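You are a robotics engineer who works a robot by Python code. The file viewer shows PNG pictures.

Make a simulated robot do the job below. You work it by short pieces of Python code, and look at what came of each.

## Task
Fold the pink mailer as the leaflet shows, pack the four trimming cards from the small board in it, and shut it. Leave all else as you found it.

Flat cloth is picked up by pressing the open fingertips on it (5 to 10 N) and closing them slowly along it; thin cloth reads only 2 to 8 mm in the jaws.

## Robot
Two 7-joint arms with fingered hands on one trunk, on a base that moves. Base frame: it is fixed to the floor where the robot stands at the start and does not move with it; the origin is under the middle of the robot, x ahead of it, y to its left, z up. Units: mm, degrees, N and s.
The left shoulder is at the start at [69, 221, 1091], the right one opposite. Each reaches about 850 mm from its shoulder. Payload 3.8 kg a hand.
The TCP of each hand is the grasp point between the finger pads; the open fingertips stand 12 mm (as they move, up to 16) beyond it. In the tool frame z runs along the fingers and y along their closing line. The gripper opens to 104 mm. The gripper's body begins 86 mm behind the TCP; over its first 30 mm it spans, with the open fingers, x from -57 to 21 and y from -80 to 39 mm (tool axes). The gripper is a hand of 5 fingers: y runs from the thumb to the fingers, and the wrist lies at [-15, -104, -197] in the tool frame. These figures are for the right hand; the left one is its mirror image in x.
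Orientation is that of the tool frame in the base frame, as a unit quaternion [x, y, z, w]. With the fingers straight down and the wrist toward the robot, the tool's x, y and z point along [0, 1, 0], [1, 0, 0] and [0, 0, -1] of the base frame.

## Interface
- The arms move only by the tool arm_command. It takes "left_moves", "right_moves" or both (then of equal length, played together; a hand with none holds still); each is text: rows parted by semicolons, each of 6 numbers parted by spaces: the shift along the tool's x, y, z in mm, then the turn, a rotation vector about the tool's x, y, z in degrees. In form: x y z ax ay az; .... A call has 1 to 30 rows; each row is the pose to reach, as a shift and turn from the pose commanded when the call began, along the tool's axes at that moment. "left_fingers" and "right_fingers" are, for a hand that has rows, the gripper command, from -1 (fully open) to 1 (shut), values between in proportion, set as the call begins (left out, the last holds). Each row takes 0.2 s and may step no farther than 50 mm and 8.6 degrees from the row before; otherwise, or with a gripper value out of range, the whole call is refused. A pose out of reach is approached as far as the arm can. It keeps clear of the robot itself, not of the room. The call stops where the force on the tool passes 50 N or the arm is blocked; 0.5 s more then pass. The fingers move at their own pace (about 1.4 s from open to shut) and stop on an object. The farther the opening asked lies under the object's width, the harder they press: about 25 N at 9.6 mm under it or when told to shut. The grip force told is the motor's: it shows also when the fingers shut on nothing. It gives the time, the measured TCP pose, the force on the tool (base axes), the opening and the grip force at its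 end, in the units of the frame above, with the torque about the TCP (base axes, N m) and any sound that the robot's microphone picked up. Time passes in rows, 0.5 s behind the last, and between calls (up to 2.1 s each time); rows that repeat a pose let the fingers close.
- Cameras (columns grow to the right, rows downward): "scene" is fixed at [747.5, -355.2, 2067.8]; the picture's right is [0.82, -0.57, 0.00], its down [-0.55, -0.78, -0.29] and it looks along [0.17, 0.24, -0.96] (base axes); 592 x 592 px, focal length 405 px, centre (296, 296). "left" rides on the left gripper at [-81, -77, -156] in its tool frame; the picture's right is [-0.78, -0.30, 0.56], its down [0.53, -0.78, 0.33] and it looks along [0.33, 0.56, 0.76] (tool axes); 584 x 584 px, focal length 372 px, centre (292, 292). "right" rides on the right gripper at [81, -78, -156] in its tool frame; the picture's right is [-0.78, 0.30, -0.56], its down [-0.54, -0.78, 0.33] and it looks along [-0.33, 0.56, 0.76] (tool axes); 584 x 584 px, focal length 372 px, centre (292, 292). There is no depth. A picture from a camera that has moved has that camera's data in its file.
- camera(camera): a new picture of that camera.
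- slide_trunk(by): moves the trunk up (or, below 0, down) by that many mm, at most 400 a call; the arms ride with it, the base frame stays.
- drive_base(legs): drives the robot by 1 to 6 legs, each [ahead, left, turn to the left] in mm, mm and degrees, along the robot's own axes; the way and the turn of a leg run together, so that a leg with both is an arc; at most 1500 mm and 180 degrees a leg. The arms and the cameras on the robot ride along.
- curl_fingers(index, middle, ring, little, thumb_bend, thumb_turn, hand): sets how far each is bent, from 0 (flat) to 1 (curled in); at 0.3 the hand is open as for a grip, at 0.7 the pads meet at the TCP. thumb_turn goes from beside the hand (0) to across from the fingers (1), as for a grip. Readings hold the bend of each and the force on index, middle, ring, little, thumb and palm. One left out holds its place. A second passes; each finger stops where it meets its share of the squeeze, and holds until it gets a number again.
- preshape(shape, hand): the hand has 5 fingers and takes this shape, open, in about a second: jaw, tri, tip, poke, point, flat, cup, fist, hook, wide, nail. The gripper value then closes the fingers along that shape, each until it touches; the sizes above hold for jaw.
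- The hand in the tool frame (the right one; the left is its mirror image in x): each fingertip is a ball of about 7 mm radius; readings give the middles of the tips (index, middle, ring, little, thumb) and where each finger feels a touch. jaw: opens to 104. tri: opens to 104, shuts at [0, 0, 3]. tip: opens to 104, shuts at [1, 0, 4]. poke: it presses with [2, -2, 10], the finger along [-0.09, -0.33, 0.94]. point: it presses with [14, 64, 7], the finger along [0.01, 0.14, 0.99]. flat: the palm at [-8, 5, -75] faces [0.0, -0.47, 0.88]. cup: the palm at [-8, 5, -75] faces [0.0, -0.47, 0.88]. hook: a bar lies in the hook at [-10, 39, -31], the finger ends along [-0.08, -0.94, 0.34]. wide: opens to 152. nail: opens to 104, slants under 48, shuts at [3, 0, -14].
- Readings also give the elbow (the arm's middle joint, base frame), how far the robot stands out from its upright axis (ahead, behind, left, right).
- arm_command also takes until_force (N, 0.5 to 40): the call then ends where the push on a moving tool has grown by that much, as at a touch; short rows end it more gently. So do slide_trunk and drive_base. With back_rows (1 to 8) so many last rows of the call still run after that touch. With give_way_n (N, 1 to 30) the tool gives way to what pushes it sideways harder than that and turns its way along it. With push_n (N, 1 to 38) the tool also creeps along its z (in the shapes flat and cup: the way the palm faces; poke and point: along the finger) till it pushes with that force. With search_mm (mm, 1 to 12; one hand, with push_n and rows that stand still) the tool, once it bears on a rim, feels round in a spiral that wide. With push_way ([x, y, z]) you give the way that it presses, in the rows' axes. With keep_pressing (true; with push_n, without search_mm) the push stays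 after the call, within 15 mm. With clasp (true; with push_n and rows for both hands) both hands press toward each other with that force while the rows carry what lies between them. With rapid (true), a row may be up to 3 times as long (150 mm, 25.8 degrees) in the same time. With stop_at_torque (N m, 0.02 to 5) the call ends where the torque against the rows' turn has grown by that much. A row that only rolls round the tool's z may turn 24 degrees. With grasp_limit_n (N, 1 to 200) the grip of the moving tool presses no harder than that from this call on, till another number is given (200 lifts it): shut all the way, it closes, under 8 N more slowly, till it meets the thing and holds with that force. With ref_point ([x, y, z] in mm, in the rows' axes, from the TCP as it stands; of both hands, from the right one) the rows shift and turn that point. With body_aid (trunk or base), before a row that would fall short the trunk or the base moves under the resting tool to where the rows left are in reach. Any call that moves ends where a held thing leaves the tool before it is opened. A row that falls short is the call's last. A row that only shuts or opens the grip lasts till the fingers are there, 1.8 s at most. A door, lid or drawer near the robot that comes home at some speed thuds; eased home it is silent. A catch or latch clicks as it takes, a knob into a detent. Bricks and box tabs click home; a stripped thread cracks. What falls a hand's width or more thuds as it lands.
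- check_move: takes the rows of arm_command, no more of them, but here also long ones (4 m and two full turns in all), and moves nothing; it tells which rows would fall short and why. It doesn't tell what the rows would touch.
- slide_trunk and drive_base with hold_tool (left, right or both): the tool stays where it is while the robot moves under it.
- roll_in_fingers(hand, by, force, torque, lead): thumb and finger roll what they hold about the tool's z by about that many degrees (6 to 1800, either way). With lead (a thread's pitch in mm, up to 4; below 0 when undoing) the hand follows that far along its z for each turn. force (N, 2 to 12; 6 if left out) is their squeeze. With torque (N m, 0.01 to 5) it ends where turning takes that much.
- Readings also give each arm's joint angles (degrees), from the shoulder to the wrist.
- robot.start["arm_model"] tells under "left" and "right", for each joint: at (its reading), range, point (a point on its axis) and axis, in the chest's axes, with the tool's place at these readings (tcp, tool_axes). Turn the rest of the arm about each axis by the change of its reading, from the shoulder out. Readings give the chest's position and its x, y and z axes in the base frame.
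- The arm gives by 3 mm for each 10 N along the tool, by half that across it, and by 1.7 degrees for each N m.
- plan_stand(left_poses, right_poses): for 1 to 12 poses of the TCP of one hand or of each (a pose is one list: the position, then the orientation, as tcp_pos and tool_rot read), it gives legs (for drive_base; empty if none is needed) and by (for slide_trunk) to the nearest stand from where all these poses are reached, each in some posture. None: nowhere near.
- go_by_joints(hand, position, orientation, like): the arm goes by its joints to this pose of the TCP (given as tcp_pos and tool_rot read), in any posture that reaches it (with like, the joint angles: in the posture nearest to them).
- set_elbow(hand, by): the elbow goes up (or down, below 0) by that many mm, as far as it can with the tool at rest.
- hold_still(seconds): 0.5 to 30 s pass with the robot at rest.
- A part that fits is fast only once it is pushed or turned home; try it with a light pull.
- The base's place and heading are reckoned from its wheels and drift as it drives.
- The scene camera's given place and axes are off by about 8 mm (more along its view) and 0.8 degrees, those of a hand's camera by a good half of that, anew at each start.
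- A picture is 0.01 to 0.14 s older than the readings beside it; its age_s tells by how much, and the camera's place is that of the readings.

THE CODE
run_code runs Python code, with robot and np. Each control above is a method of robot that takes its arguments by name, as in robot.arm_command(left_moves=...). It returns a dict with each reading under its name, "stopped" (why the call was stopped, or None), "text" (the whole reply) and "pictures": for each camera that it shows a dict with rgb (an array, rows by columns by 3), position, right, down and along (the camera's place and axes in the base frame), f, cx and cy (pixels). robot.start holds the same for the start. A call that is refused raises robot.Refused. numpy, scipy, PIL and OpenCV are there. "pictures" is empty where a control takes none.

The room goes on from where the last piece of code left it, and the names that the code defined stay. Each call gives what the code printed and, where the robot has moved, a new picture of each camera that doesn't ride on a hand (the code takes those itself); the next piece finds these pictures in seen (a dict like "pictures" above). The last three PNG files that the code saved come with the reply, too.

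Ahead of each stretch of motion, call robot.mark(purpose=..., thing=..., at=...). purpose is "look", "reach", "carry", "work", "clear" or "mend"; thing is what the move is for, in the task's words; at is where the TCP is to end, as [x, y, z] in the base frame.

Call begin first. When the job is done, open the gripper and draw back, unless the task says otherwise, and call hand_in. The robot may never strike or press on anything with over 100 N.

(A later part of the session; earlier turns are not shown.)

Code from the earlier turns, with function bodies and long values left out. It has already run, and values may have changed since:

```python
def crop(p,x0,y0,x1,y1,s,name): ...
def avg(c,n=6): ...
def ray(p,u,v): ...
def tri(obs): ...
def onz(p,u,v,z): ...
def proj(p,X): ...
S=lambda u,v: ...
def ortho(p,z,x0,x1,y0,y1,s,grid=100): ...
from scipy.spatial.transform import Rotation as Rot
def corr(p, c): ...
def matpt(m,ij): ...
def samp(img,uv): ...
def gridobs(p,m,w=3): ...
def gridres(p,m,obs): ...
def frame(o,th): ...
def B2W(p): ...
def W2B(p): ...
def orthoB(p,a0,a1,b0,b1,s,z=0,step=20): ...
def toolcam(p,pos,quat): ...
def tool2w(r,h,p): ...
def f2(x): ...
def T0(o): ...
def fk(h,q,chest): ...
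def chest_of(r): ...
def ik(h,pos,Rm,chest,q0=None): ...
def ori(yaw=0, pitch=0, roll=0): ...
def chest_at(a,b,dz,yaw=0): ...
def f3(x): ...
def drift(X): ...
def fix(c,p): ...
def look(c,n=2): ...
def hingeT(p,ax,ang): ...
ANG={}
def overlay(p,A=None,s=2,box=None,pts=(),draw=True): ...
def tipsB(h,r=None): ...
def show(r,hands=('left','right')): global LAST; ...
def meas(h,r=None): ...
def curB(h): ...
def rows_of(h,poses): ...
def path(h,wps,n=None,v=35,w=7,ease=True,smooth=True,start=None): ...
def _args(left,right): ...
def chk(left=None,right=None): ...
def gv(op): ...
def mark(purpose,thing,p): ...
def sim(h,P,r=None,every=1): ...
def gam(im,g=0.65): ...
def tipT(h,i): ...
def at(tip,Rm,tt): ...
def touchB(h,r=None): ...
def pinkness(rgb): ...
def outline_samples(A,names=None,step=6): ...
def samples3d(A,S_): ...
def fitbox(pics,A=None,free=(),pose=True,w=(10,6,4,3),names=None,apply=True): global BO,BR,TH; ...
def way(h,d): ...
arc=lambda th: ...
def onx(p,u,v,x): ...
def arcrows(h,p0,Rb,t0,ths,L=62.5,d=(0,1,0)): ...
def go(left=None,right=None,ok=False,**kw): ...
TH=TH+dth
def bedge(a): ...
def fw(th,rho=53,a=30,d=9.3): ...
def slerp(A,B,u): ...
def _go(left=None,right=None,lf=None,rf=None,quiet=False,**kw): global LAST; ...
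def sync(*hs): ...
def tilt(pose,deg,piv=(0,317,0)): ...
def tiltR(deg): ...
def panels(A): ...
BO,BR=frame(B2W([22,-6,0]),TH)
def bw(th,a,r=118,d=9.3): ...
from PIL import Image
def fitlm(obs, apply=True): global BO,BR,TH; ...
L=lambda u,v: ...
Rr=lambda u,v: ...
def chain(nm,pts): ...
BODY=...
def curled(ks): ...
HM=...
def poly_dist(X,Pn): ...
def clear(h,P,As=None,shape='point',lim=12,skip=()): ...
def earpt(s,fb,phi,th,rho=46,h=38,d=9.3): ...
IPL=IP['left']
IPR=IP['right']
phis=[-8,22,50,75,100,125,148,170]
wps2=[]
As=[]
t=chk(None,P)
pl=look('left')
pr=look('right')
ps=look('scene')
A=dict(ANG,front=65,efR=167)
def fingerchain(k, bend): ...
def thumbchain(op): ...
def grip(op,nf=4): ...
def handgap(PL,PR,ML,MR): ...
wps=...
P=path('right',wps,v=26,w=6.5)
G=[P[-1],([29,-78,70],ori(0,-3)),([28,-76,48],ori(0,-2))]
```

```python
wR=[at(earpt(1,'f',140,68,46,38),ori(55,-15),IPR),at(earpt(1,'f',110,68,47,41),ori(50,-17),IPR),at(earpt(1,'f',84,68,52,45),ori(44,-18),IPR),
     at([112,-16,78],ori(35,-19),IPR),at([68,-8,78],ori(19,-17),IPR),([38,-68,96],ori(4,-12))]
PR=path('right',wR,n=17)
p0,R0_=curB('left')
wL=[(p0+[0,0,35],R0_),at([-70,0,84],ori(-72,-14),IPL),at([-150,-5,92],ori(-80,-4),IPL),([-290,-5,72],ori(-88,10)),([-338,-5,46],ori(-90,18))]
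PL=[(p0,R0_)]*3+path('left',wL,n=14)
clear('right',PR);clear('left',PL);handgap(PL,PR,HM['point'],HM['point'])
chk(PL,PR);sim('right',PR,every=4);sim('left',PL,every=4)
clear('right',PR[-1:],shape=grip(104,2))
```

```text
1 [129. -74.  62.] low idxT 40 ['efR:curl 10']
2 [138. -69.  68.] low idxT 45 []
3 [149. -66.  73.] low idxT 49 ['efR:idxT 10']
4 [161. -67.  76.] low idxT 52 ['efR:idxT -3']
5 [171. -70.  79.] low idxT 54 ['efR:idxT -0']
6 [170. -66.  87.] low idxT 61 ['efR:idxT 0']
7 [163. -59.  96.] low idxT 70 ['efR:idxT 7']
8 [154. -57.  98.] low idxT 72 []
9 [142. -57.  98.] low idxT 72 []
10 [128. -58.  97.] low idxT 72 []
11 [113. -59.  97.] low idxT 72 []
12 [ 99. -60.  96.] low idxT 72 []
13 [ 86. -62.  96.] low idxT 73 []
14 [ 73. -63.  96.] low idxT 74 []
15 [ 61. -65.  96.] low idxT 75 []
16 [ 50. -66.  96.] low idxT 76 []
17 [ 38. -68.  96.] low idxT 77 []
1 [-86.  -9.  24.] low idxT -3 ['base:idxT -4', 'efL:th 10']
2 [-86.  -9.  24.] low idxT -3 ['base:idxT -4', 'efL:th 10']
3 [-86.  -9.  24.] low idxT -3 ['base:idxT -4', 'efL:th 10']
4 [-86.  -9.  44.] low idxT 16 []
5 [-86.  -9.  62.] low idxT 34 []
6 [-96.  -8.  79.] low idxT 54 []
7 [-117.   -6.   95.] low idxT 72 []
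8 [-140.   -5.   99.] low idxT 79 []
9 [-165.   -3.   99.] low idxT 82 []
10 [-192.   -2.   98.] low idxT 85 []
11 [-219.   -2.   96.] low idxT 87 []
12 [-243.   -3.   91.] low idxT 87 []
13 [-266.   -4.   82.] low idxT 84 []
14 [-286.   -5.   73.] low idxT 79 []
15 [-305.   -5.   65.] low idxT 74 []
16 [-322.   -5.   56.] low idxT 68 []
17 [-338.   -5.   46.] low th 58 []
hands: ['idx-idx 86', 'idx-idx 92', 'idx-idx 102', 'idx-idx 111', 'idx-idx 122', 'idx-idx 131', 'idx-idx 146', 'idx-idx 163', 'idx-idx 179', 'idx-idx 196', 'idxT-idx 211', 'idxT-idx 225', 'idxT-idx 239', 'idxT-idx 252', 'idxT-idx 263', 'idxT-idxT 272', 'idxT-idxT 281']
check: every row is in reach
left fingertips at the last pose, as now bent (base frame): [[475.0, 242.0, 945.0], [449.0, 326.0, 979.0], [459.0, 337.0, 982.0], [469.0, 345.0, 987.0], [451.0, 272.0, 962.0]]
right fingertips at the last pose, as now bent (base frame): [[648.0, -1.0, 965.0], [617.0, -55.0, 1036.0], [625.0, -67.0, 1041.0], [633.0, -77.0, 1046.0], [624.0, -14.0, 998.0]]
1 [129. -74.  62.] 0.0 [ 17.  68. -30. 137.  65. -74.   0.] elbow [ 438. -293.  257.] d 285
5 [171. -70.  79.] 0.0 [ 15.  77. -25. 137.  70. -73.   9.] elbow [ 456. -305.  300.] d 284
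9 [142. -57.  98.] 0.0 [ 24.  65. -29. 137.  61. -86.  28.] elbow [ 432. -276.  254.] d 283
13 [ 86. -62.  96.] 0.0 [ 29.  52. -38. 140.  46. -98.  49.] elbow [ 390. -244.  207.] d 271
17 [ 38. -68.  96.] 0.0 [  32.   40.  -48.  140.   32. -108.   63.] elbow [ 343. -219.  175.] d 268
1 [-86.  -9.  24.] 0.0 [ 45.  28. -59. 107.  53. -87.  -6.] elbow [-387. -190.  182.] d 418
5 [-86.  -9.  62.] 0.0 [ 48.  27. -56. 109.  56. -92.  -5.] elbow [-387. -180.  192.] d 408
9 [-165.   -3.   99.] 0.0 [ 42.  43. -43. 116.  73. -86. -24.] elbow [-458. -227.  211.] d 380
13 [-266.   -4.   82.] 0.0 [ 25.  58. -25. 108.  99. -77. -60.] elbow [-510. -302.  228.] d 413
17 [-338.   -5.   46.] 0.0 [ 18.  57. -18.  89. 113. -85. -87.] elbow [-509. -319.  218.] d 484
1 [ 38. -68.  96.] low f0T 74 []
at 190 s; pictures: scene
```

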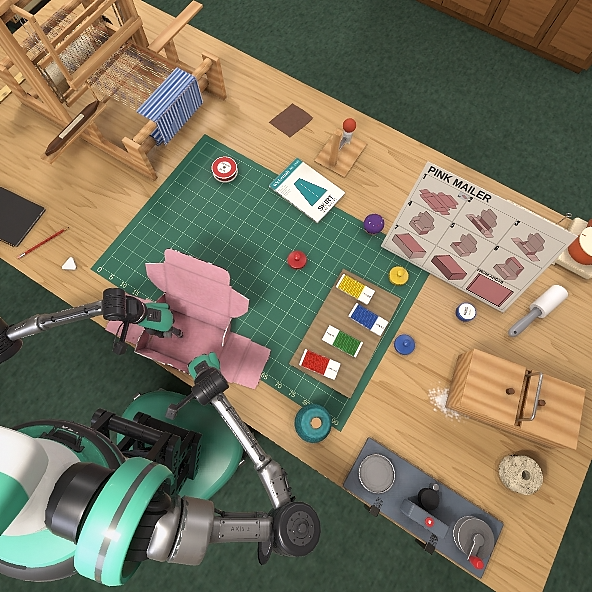

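```python
for h in ('left','right'): print([ (j['range']) for j in robot.start['arm_model'][h]['joints']] if 'joints' in robot.start['arm_model'][h] else robot.start['arm_model'][h].keys())
T2=np.array([-12,73,-4.])
test=[at([-255,-25,8],ori(-90,28),T2),at([-225,-25,6],ori(-90,28),T2),at([-190,-25,80],ori(-90,22),T2),at([-116,-25,115],ori(-90,12),T2),at([-56,-25,73],ori(-90,0),np.array([-6,59,3])),([-104,-15,24],ori(-90,0))]
chk(PL+test,None)
sim('left',PL+test,every=1)
```

```text
dict_keys(['at', 'range', 'point', 'axis', 'slides', 'tcp', 'tool_axes'])
dict_keys(['at', 'range', 'point', 'axis', 'slides', 'tcp', 'tool_axes'])
check: every row is in reach
left fingertips at the last pose, as now bent (base frame): [[596.0, 39.0, 904.0], [578.0, 109.0, 962.0], [588.0, 120.0, 966.0], [599.0, 127.0, 971.0], [576.0, 62.0, 931.0]]
1 [-86.  -9.  24.] 0.0 [ 45.  28. -59. 107.  53. -87.  -6.] elbow [-387. -190.  182.] d 418
2 [-86.  -9.  24.] 0.0 [ 45.  28. -59. 107.  53. -87.  -6.] elbow [-387. -190.  182.] d 418
3 [-86.  -9.  24.] 0.0 [ 45.  28. -59. 107.  53. -87.  -6.] elbow [-387. -190.  182.] d 418
4 [-86.  -9.  44.] 0.0 [ 47.  28. -58. 108.  55. -90.  -5.] elbow [-387. -185.  188.] d 412
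5 [-86.  -9.  62.] 0.0 [ 48.  27. -56. 109.  56. -92.  -5.] elbow [-387. -180.  192.] d 408
6 [-96.  -8.  79.] 0.0 [ 48.  30. -54. 112.  59. -92.  -7.] elbow [-399. -183.  198.] d 398
7 [-117.   -6.   95.] 0.0 [ 48.  34. -50. 114.  64. -91. -11.] elbow [-418. -192.  204.] d 388
8 [-140.   -5.   99.] 0.0 [ 45.  38. -47. 115.  68. -89. -17.] elbow [-438. -207.  207.] d 382
9 [-165.   -3.   99.] 0.0 [ 42.  43. -43. 116.  73. -86. -24.] elbow [-458. -227.  211.] d 380
10 [-192.   -2.   98.] 0.0 [ 39.  48. -38. 116.  78. -83. -32.] elbow [-477. -247.  216.] d 381
11 [-219.   -2.   96.] 0.0 [ 35.  53. -34. 114.  85. -80. -40.] elbow [-493. -267.  222.] d 387
12 [-243.   -3.   91.] 0.0 [ 30.  56. -29. 112.  92. -78. -50.] elbow [-504. -287.  226.] d 398
13 [-266.   -4.   82.] 0.0 [ 25.  58. -25. 108.  99. -77. -60.] elbow [-510. -302.  228.] d 413
14 [-286.   -5.   73.] 0.0 [ 22.  59. -22. 103. 104. -79. -69.] elbow [-512. -311.  227.] d 431
15 [-305.   -5.   65.] 0.0 [ 20.  59. -20.  99. 108. -80. -76.] elbow [-513. -316.  225.] d 449
16 [-322.   -5.   56.] 0.0 [ 18.  58. -18.  94. 111. -82. -81.] elbow [-511. -319.  222.] d 466
17 [-338.   -5.   46.] 0.0 [ 18.  57. -18.  89. 113. -85. -87.] elbow [-509. -319.  218.] d 484
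18 [-318.  -13.  -30.] 0.0 [  15.   48.  -20.   76.  115.  -86. -100.] elbow [-477. -316.  178.] d 527
19 [-288.  -13.  -32.] 0.0 [ 14.  46. -21.  80. 114. -82. -98.] elbow [-472. -318.  171.] d 515
20 [-256.  -13.   49.] 0.0 [ 16.  52. -19.  98. 111. -78. -80.] elbow [-494. -320.  196.] d 451
21 [-187.  -13.   96.] 0.0 [ 27.  49. -27. 111.  97. -77. -57.] elbow [-481. -282.  197.] d 400
22 [-115.  -19.   76.] 0.0 [ 36.  38. -41. 113.  77. -82. -40.] elbow [-435. -235.  179.] d 391
23 [-104  -15   24] 0.0 [ 33.  35. -44. 108.  73. -77. -45.] elbow [-424. -242.  165.] d 412
at 190 s; pictures: scene
```

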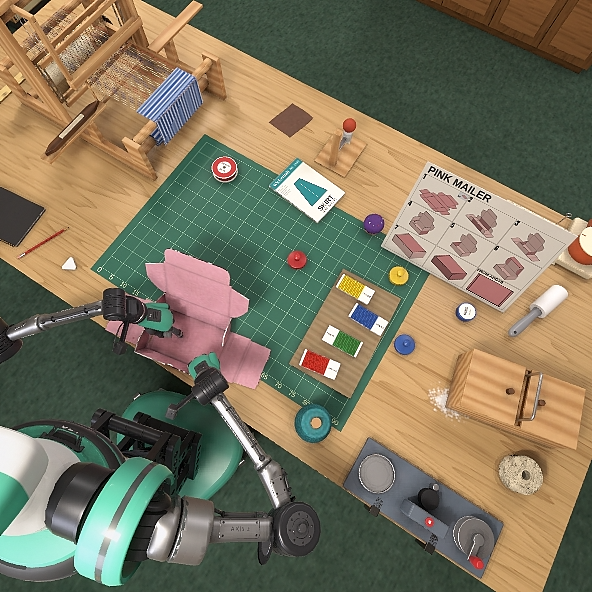

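```python
wL=[(p0+[0,0,35],R0_),at([-70,0,84],ori(-72,-14),IPL),at([-150,-6,92],ori(-80,-4),IPL),([-280,-8,70],ori(-88,10)),([-330,-12,30],ori(-90,20))]
PL=[(p0,R0_)]*4+path('left',wL,n=13)
mark('reach','front wall and left side flap',PR[-1][0])
r=go(PL,PR)
r=robot.preshape(shape='tri',hand='right')
r=robot.curl_fingers(hand='left',index=0.18,middle=0.18,ring=0.16,little=0.12,thumb_bend=0.6,thumb_turn=0.0);show(r)
print(r['left_fingertips'],r['left_bend']);print(r['right_fingertips'],r['right_bend'])
print(tipsB('left').round(1));print(tipsB('right').round(1))
pl=look('left');pr=look('right');ps=look('scene')
Image.fromarray(np.hstack([overlay(pl,s=1.6),overlay(pr,s=1.6)])).save('a.png')
Image.fromarray(overlay(ps,s=5,box=(20,220,340,440))).save('b.png')
```

```text
t 194.0 stopped: None
  > left joints allow a turn about the tool's z of: [100.0, -110.0]
  > right joints allow a turn about the tool's z of: [120.0, -250.0]
 left: tcp [-331.1  -12.    28.3] ypr [-90.   19.8  -0.1] F [-0.4  0.3  0.2] open 0.0 ff [0.0, 0.0, 0.1, 0.1, 0.1, 0.0] elbow [-508. -324.  216.] q [ 16.  57. -19.  89. 115. -82. -90.]
 right: tcp [ 38.2 -69.   96.1] ypr [  3.8 -12.    0.2] F [ 0.4 -0.1  0.1] open 0.0 ff [0.0, 0.1, 0.1, 0.1, 0.0, 0.0] elbow [ 343. -219.  173.] q [  32.   40.  -47.  141.   32. -108.   64.]
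t 196.2 stopped: None
  > left_mean force: [0.02, -0.16, -0.06]
  > right_mean force: [0.09, -0.05, 0.08]
 left: tcp [-330.9  -11.9   28.4] ypr [-90.   19.8  -0.1] F [ 0.7  0.5 -0.2] open 85.8 ff [0.1, 0.1, 0.0, 0.0, 0.1, 0.1] elbow [-509. -324.  216.] q [ 16.  57. -19.  89. 115. -82. -90.]
 right: tcp [ 38.5 -69.1  96. ] ypr [  3.8 -12.    0.2] F [-0.  -0.2  0.9] open 103.4 ff [0.1, 0.0, 0.0, 0.1, 0.0, 0.1] elbow [ 343. -219.  173.] q [  32.   40.  -47.  141.   32. -108.   64.]
[[-7.7, 72.2, -3.8], [9.4, 3.2, -27.0], [26.5, -1.6, -32.3], [37.7, -4.4, -41.7], [-52.0, -17.6, -9.4]] [0.19, 0.81, 0.82, 0.83, 0.39, 0.69]
[[7.9, 58.4, 2.6], [-9.1, 59.2, 4.0], [-25.6, -6.9, -56.1], [-37.0, -8.1, -62.4], [-0.4, -60.1, 1.0]] [0.3, 0.3, 0.95, 0.96, 0.3, 0.97]
[[-264.3  -19.6   56.5]
 [-337.    -2.4   54.9]
 [-343.3   14.7   58.2]
 [-349.1   25.9   66.1]
 [-350.7  -63.8   31.3]]
[[  26.8  -13.1   81.3]
 [  43.7  -11.5   79.7]
 [  63.9  -62.4  152.2]
 [  75.3  -61.6  158.6]
 [  42.8 -127.9  107.5]]
at 196 s; pictures: scene, a.png, b.png
```

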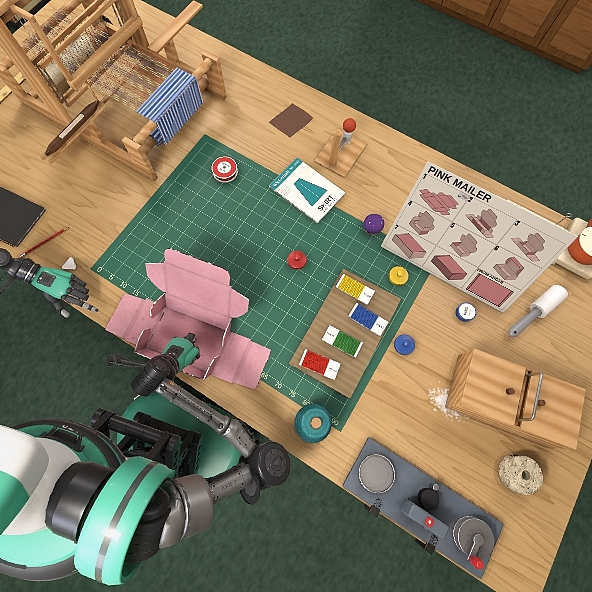

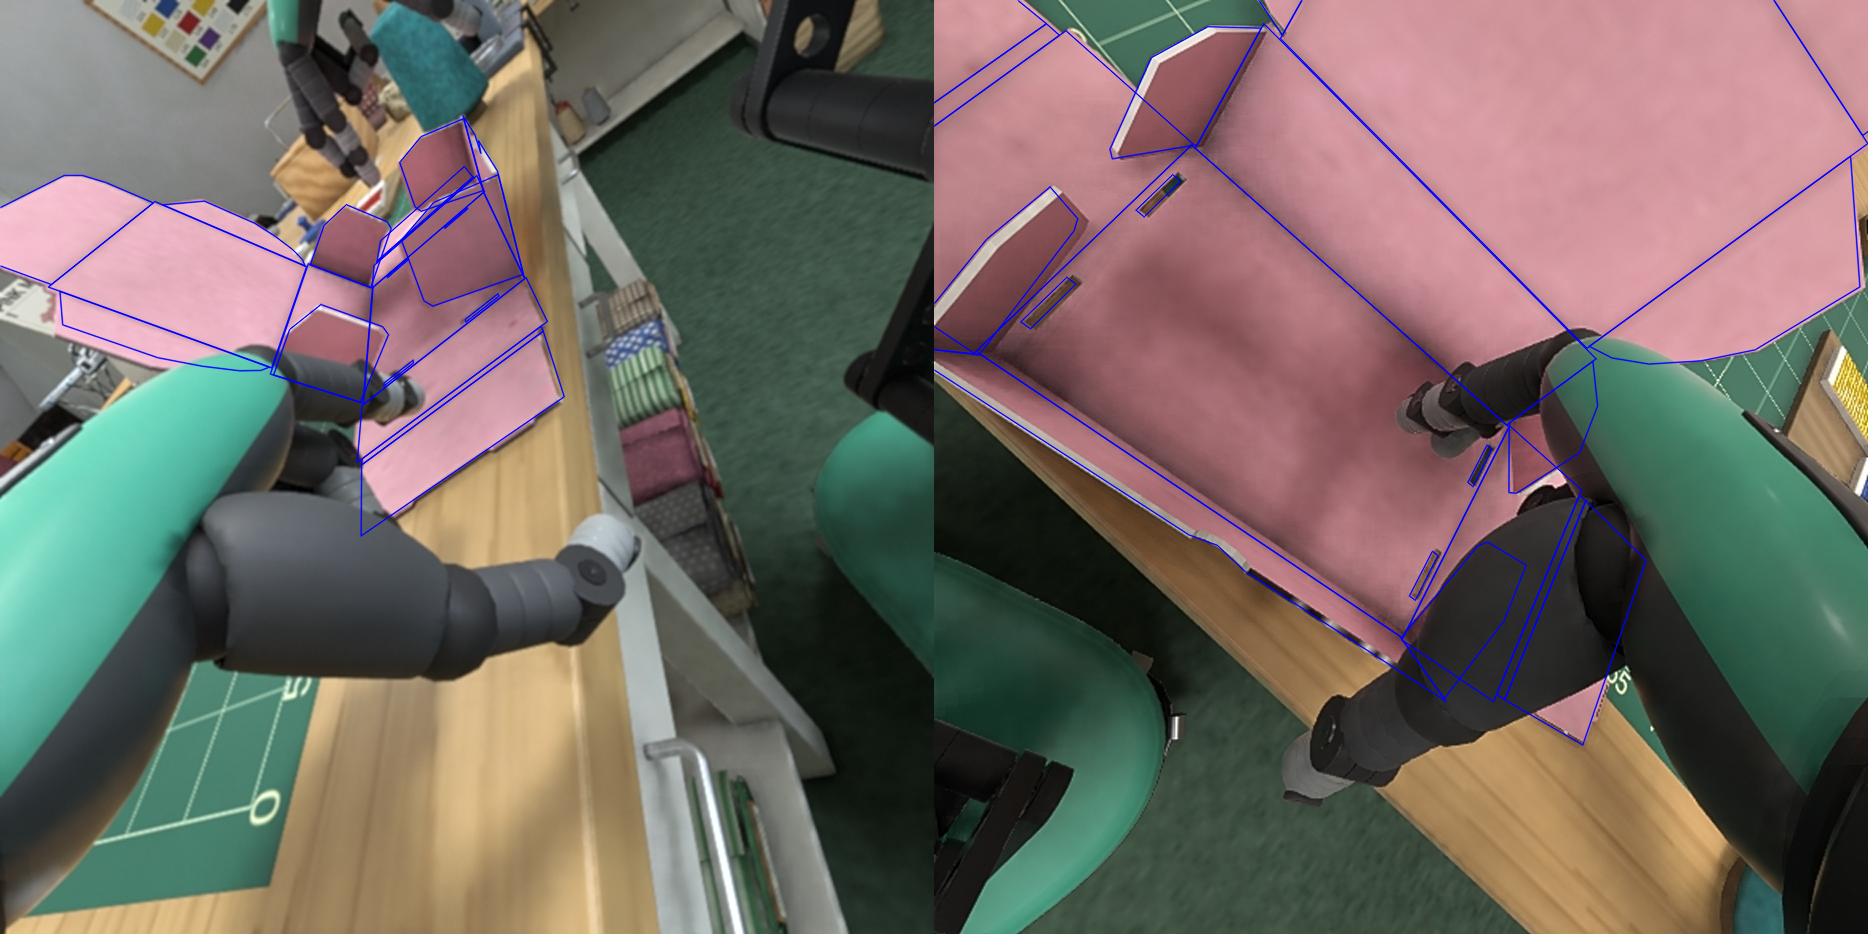

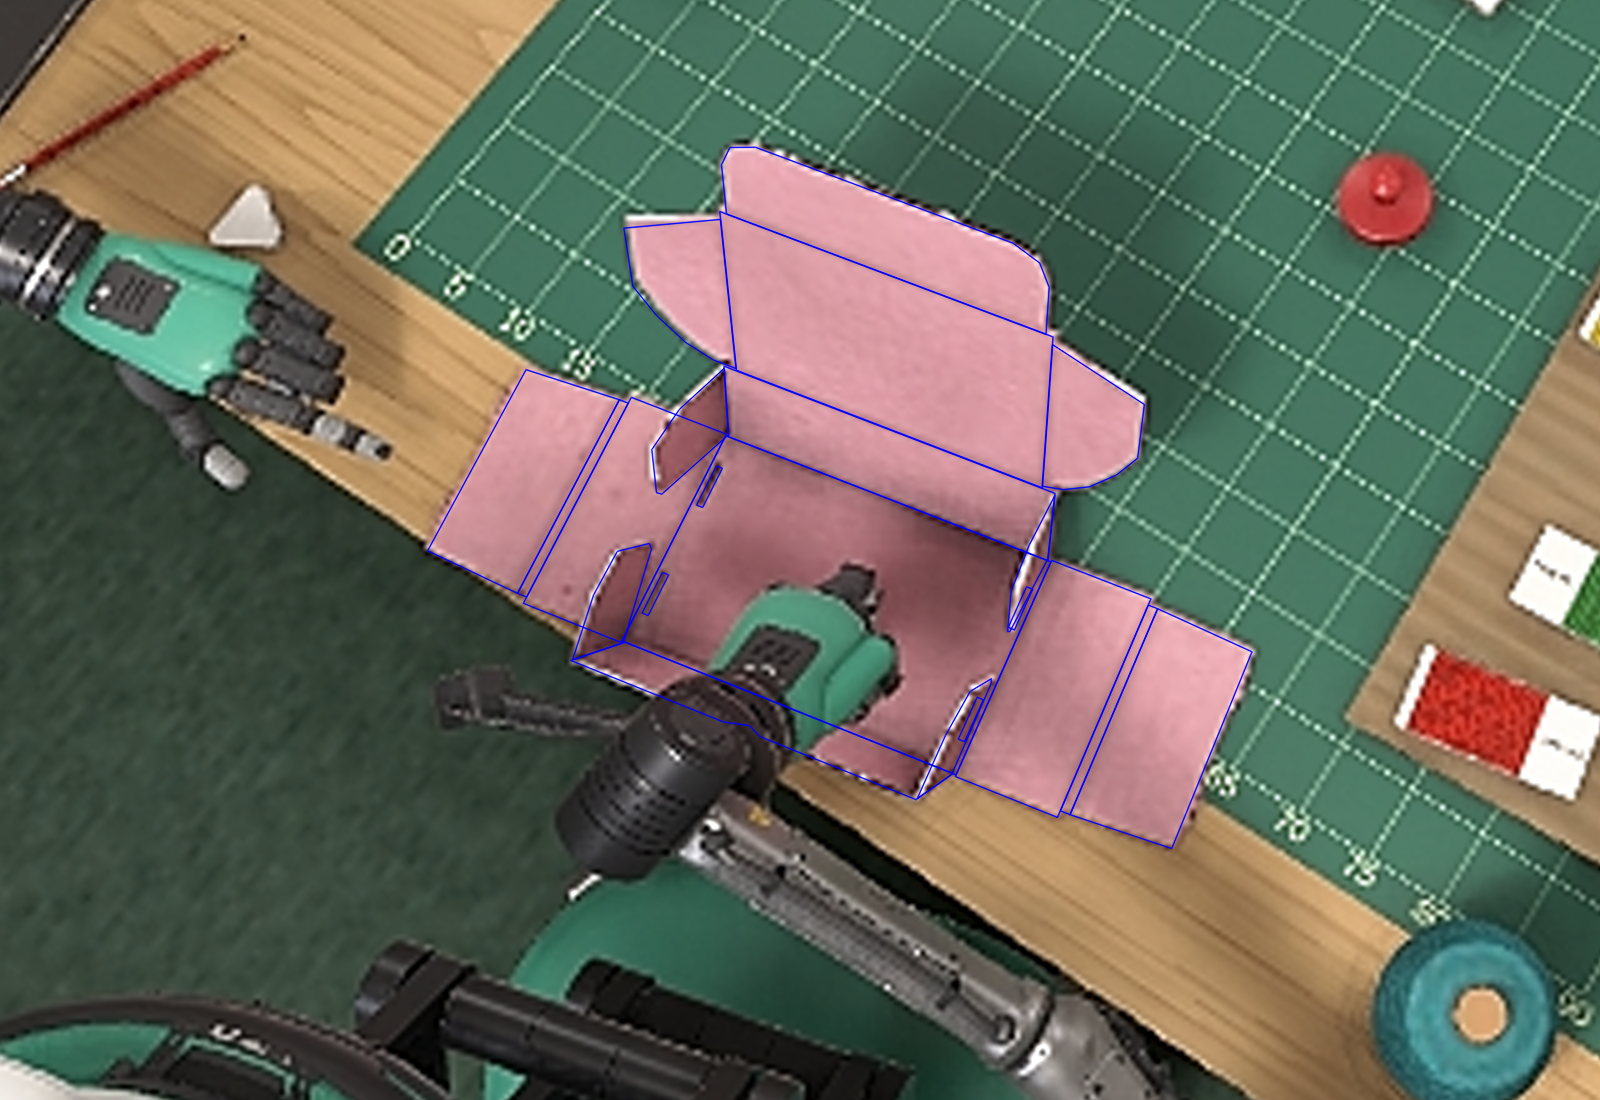

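```python
P=path('right',[([31,-77,72],ori(1,-6)),([29,-80,48],ori(0,-2))],n=5)
mark('reach','front wall',P[-1][0])
r=go(None,P,rf=gv(42),grasp_limit_n=24)
Rp=ori(0,-2)
P=[([29,-80,48],Rp),([29,-79,48],Rp),([29,-74,48],Rp),([29,-69,48],Rp),([29,-67,48],Rp),([29,-67,48],Rp)]
P=[(np.array(p,float),R_) for p,R_ in P]
mark('work','front wall',P[-1][0])
r=go(None,P,rf=1);show(r)
print(r['left_fingertips'],r['left_bend']);print(r['right_fingertips'],r['right_gripper_force'])
print(tipsB('left').round(1));print(tipsB('right').round(1),touchB('right'))
pl=look('left');pr=look('right');ps=look('scene')
A=dict(ANG,front=89)
Image.fromarray(np.hstack([overlay(pl,A,s=1.6),overlay(pr,A,s=1.6)])).save('a.png')
Image.fromarray(overlay(ps,A,s=5,box=(20,220,340,440))).save('b.png')
```

```text
t 197.7 stopped: None
  > right joints allow a turn about the tool's z of: [20.0, 0.0]
 right: tcp [ 28.7 -81.   48.9] ypr [-0.4 -1.9 -0.1] F [ 0.4 -0.5  0.3] open 38.2 ff [0.0, 0.0, 0.0, 0.1, 0.0, 0.0] elbow [ 352. -252.  162.] q [  25.   43.  -60.  143.    8. -100.   72.]
t 201.0 stopped: None
  > right joints allow a turn about the tool's z of: [20.0, -260.0]
  > right_touch: [[7.2, 0.1, 2.7], [-11.5, 0.3, 3.2], -, -, [-1.6, -2.5, 1.5]]
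 right: tcp [ 26.7 -68.5  50.5] ypr [-0.2 -2.   0.1] F [-1.7 -1.4  4.6] open 1.0 ff [8.7, 12.2, 0.1, 0.0, 21.8, 0.0] elbow [ 351. -246.  163.] q [  26.   43.  -58.  141.   10. -100.   71.]
t 201.0 stopped: None
  > right joints allow a turn about the tool's z of: [20.0, -260.0]
  > right_touch: [[7.2, 0.1, 2.7], [-11.5, 0.3, 3.2], -, -, [-1.6, -2.5, 1.5]]
 left: tcp [-331.3  -12.2   28.3] ypr [-90.   19.8  -0.1] F [ 0.4 -0.4 -0.4] open 112.9 ff [0.0, 0.0, 0.0, 0.1, 0.0, 0.0] elbow [-510. -323.  215.] q [ 16.  57. -19.  89. 115. -82. -90.]
 right: tcp [ 26.7 -68.5  50.5] ypr [-0.2 -2.   0.1] F [-1.7 -1.4  4.6] open 1.0 ff [8.7, 12.2, 0.1, 0.0, 21.8, 0.0] elbow [ 351. -246.  163.] q [  26.   43.  -58.  141.   10. -100.   71.]
[[-7.5, 73.7, -5.0], [10.9, 78.4, -0.7], [29.0, 79.8, -7.5], [50.3, 69.7, -28.5], [-96.2, 6.8, -68.4]] [0.18, 0.18, 0.16, 0.12, 0.4, 0.11]
[[6.6, 4.5, 3.4], [-9.9, 4.2, 2.8], [-25.2, -4.9, -65.0], [-37.1, -5.7, -70.0], [-0.9, -7.1, 1.0]] 24.1
[[-263.6  -19.8   58. ]
 [-257.7   -1.4   55.5]
 [-258.7   16.7   62.4]
 [-275.3   38.1   78.7]
 [-348.1 -108.3   95. ]]
[[ 20.1 -64.1  47. ]
 [ 36.6 -64.4  47.5]
 [ 52.  -71.2 115.6]
 [ 63.9 -71.9 120.6]
 [ 27.6 -75.6  49.7]] [[19.5, -68.5, 47.8], [38.2, -68.4, 47.3], None, None, [28.3, -71.1, 49.1]]
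at 201 s; pictures: scene, a.png, b.png
```

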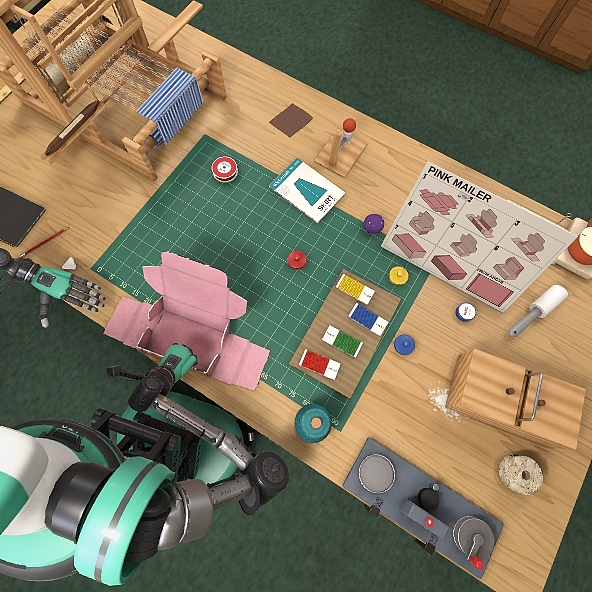

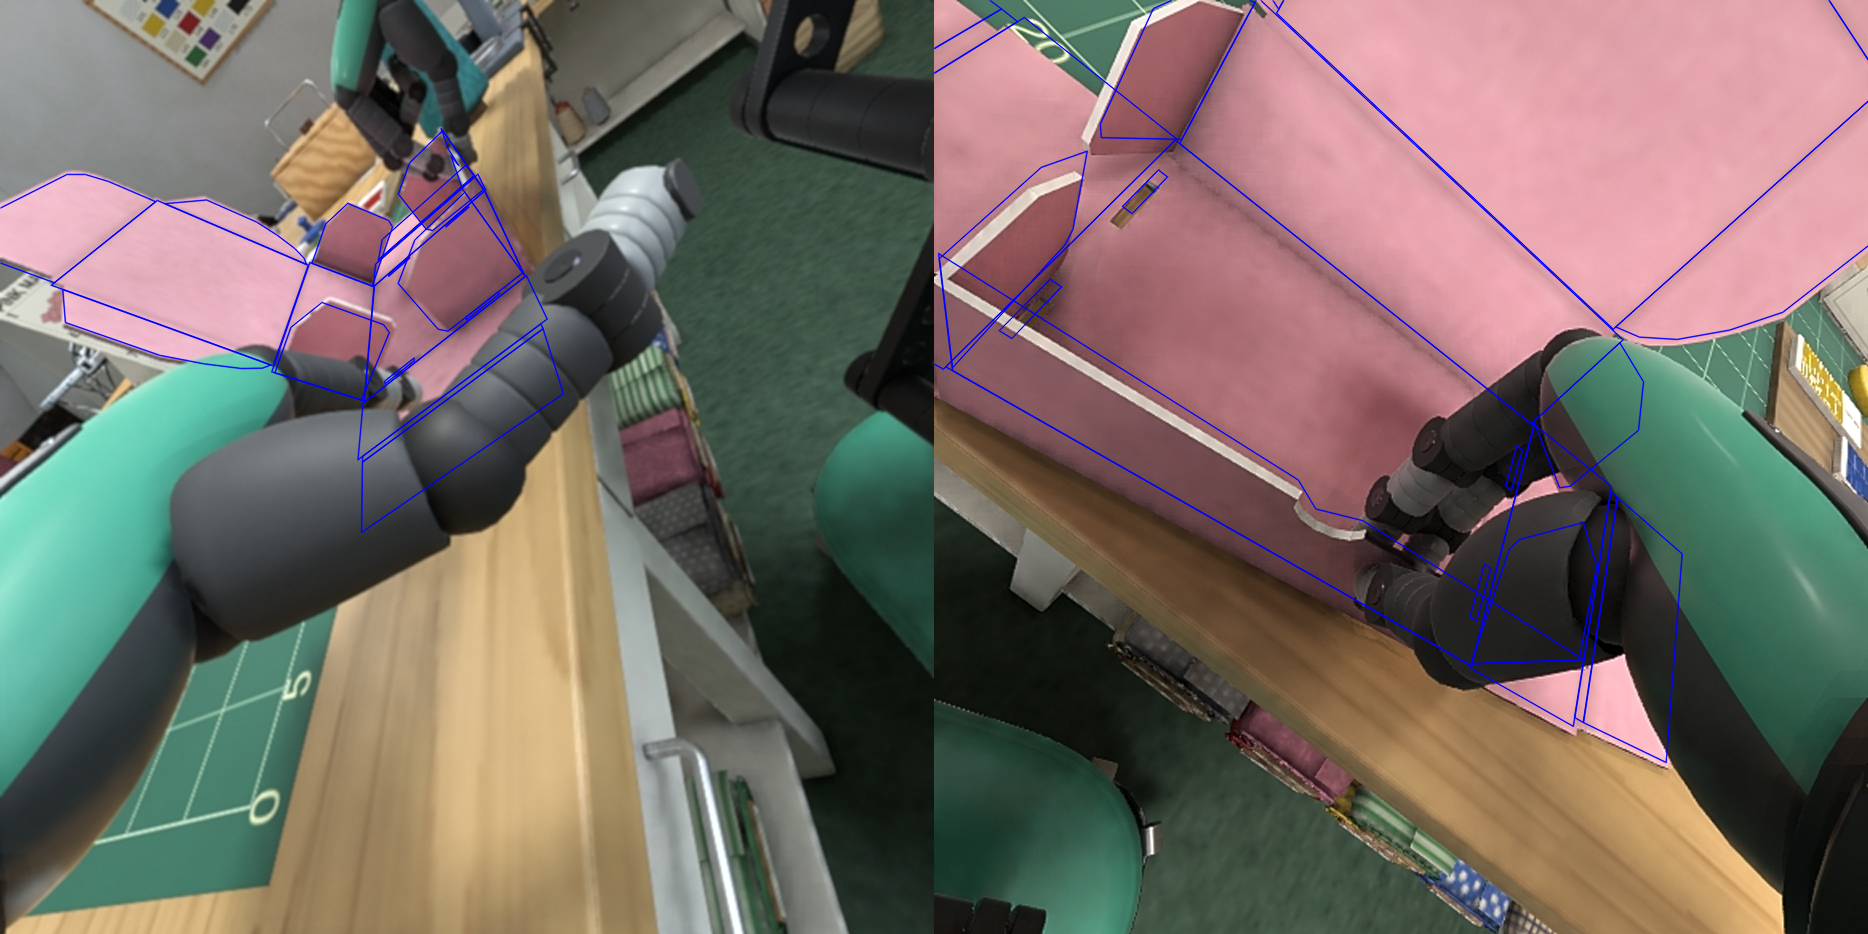

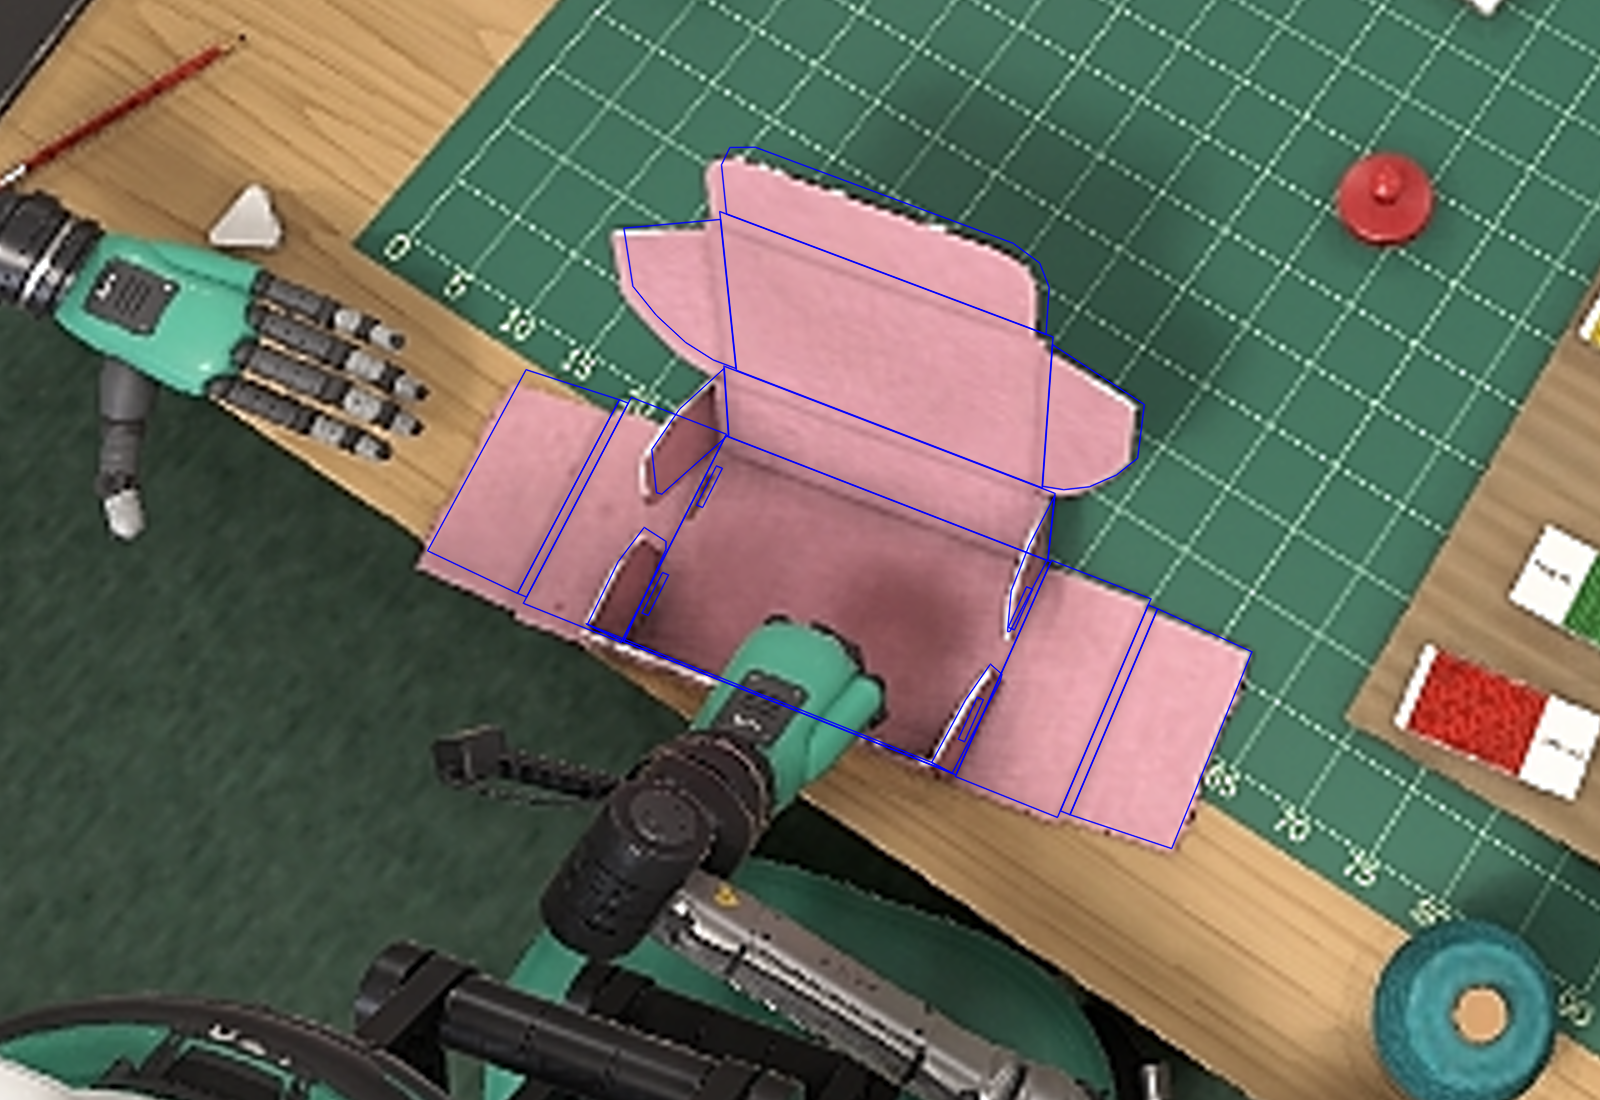

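```python
BO0,BR0,TH0=BO.copy(),BR.copy(),TH
A=dict(ANG,front=90,piv=-67)
obs=[(pr,Rr(1138,203),(-101.7,35,-1)),(pr,Rr(1036,305),(-101.7,-35,-1)),(ps,(20+416/5,220+568/5),(-238.5,-60.5,0)),(ps,(20+1249/5,220+655/5),(238.5,60.5,0)),(ps,(20+1170/5,220+851/5),(238.5,-60.5,0)),(pr,Rr(1667,767),(238.5,-60.5,0))]
for p,uv,X in obs: print(X, W2B(onz(p,uv[0],uv[1],BO[2]+X[2])).round(1))
fitlm(obs)
fitbox([pl,pr,ps],A,free=('front','back','lid','tilt','ebL','efL','ebR'),w=(8,6,4,3))
Image.fromarray(np.hstack([overlay(pl,s=1.6),overlay(pr,s=1.6)])).save('a.png')
Image.fromarray(overlay(ps,s=5,box=(20,220,340,440))).save('b.png')
print(TH,touchB('right'),[round(bedge(a)) for a in (-238,-107,0,107)])
```

```text
(-101.7, 35, -1) [-100.8   28.7   -1. ]
(-101.7, -35, -1) [-101.5  -32.7   -1. ]
(-238.5, -60.5, 0) [-239.4  -72.3    0. ]
(238.5, 60.5, 0) [237.9  57.9   0. ]
(238.5, -60.5, 0) [238.5 -62.2   0. ]
(238.5, -60.5, 0) [239.8 -62.4   0. ]
lm [ 0.8 -4.   0.5] res mm [[0.4, -1.0], [-3.7, 5.3], [1.9, -1.7], [0.4, -0.1], [0.5, 0.2], [0.0, -0.1]]
fit [ 1.1 -3.   0.8] {'front': 90.0, 'back': 64.0, 'lid': -1.0, 'tilt': -1.0, 'ebL': 37.0, 'efL': 99.0, 'ebR': 102.0} n [160, 103, 225] med 0.8
34.701511376342125 [[16.3, -61.8, 47.8], [35.0, -62.1, 47.3], None, None, [25.0, -64.6, 49.1]] [-47, -75, -98, -121]
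at 201 s; pictures: a.png, b.png
```

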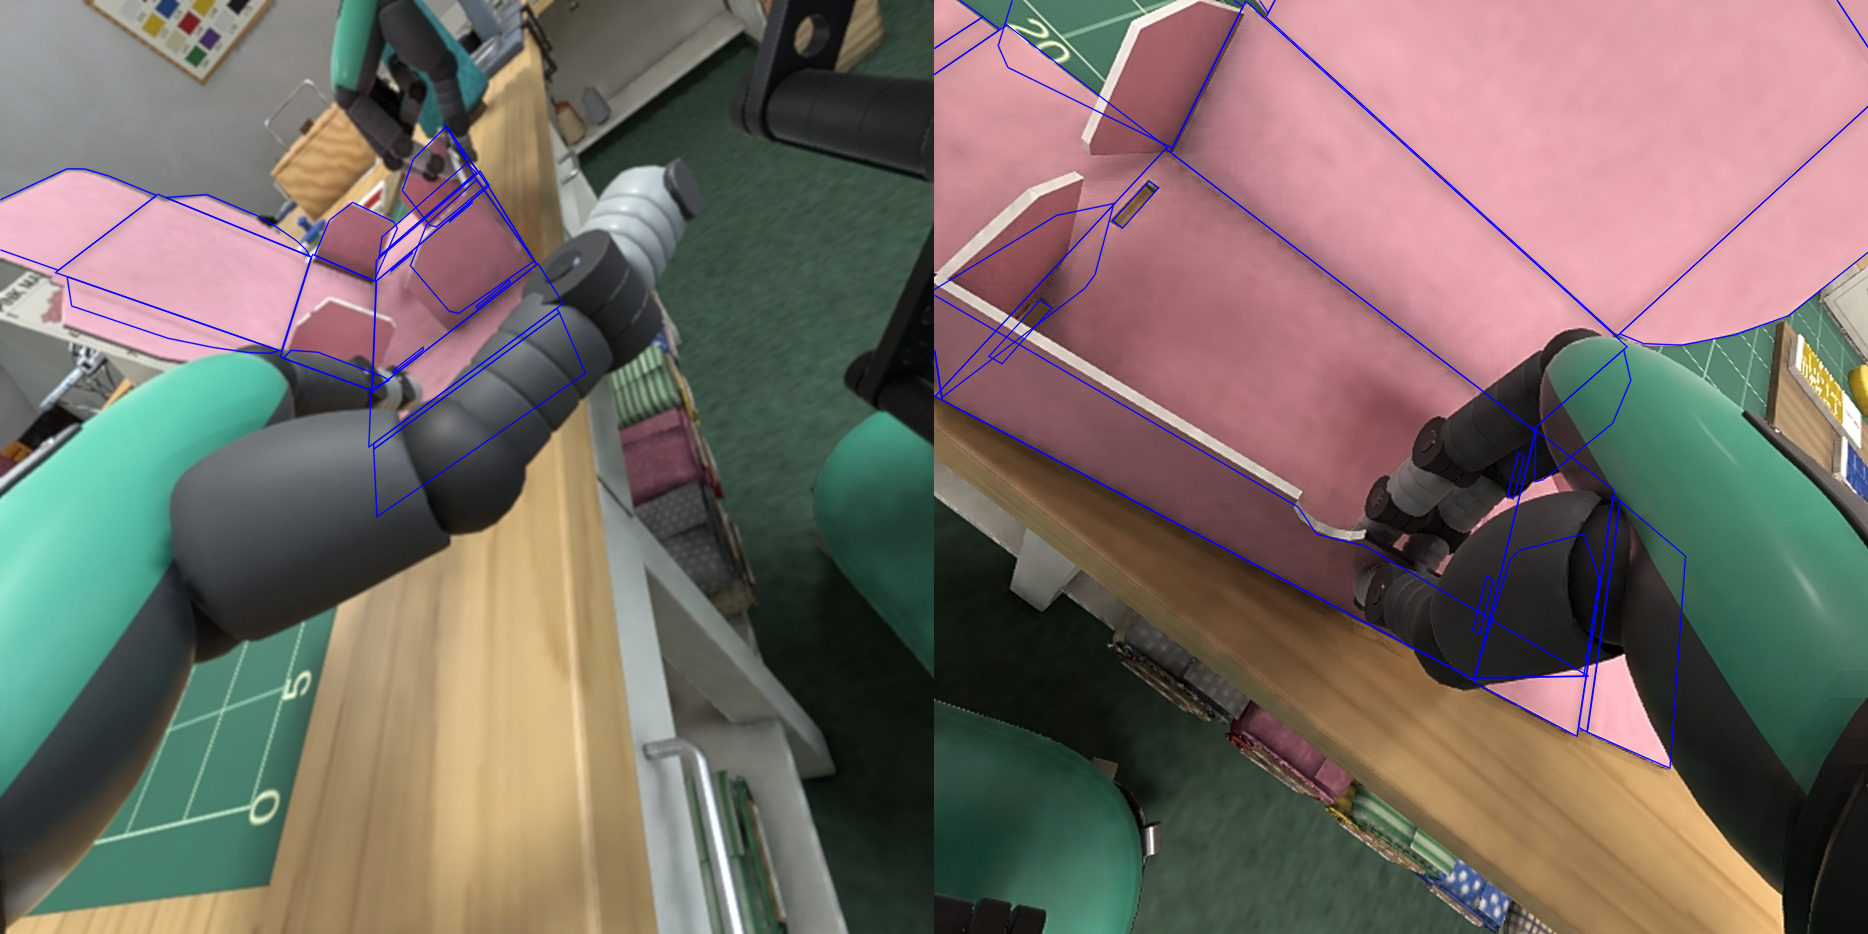

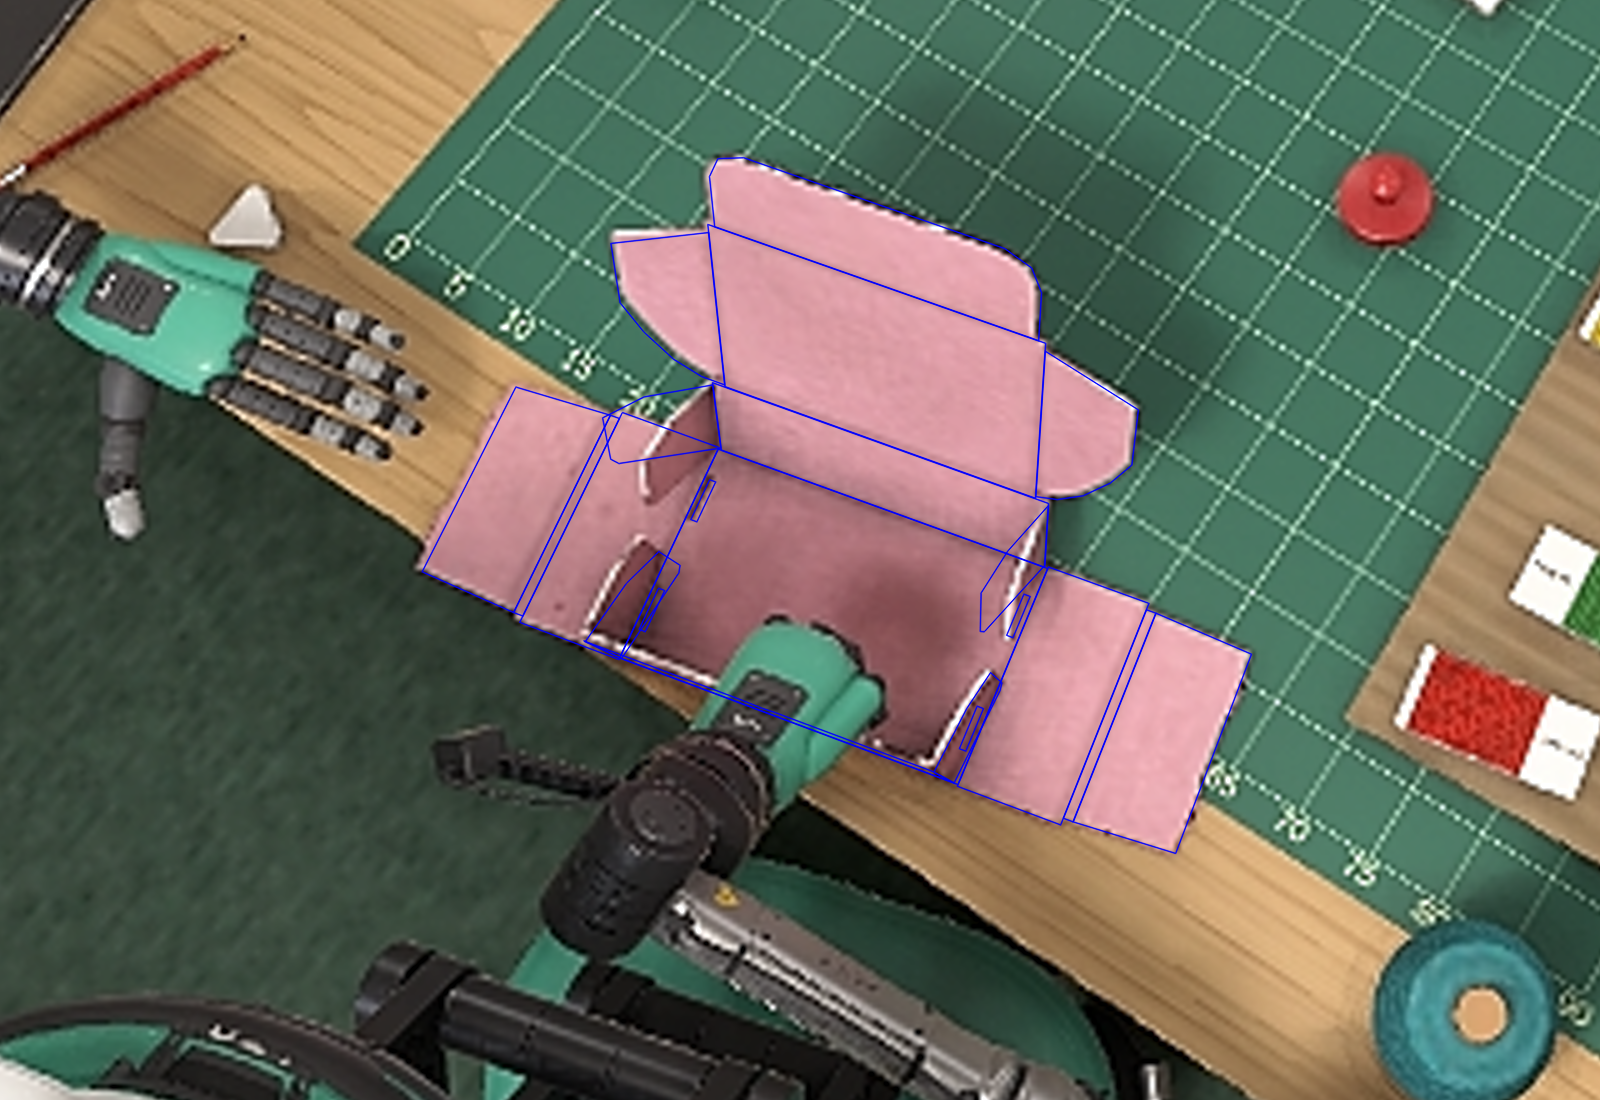

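```python
ANG.update(ebL=81,efL=88,ebR=87,efR=86,tilt=0,lid=1,back=63,front=94)
sync('right');sync('left')
def rot_about(pose,piv,rv):
    Z=Rot.from_rotvec(np.radians(rv)).as_matrix();p,Rm=pose;piv=np.array(piv,float);return (piv+Z@(p-piv),Z@Rm)
def shift(pose,d): return (pose[0]+np.array(d,float),pose[1])
G0=curB('right');print(G0[0])
G1=shift(rot_about(G0,[0,-67,0],[5,0,0]),[0,18,0])
G2=rot_about(G1,[107,0,-2.3],[0,7.5,0])
PR=path('right',[shift(rot_about(shift(rot_about(G0,[0,-67,0],[2.5,0,0]),[0,8,0]),[107,0,-2.3],[0,3,0]),[0,0,1]),G2],n=6)
TM=np.array([10.9,78.4,-0.7])
PL=path('left',[at([-262,14,9],ori(-90,27),TM)],n=6)
print(G2[0],curB('left')[0],PL[-1][0]);chk(PL,PR);sim('right',PR,every=5)
```

```text
[ 23.46 -62.02  50.5 ]
[ 31.1  -48.44  61.19] [-333.19    2.25   28.3 ] [-331.54    3.1   -27.22]
check: every row is in reach
left fingertips at the last pose, as now bent (base frame): [[483.0, 231.0, 893.0], [503.0, 237.0, 892.0], [517.0, 250.0, 898.0], [523.0, 276.0, 911.0], [360.0, 255.0, 919.0]]
right fingertips at the last pose, as now bent (base frame): [[618.0, -32.0, 940.0], [627.0, -46.0, 937.0], [630.0, -73.0, 1002.0], [636.0, -84.0, 1005.0], [613.0, -45.0, 939.0]]
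1 [ 24. -60.  52.] 0.0 [ 26.  43. -58. 142.  10. -98.  71.] elbow [ 346. -248.  165.] d 261
6 [ 31. -48.  61.] 2.6 [ 26.  51. -57. 144.  11. -87.  77.] elbow [ 376. -258.  191.] d 250
at 201 s; pictures: scene
```

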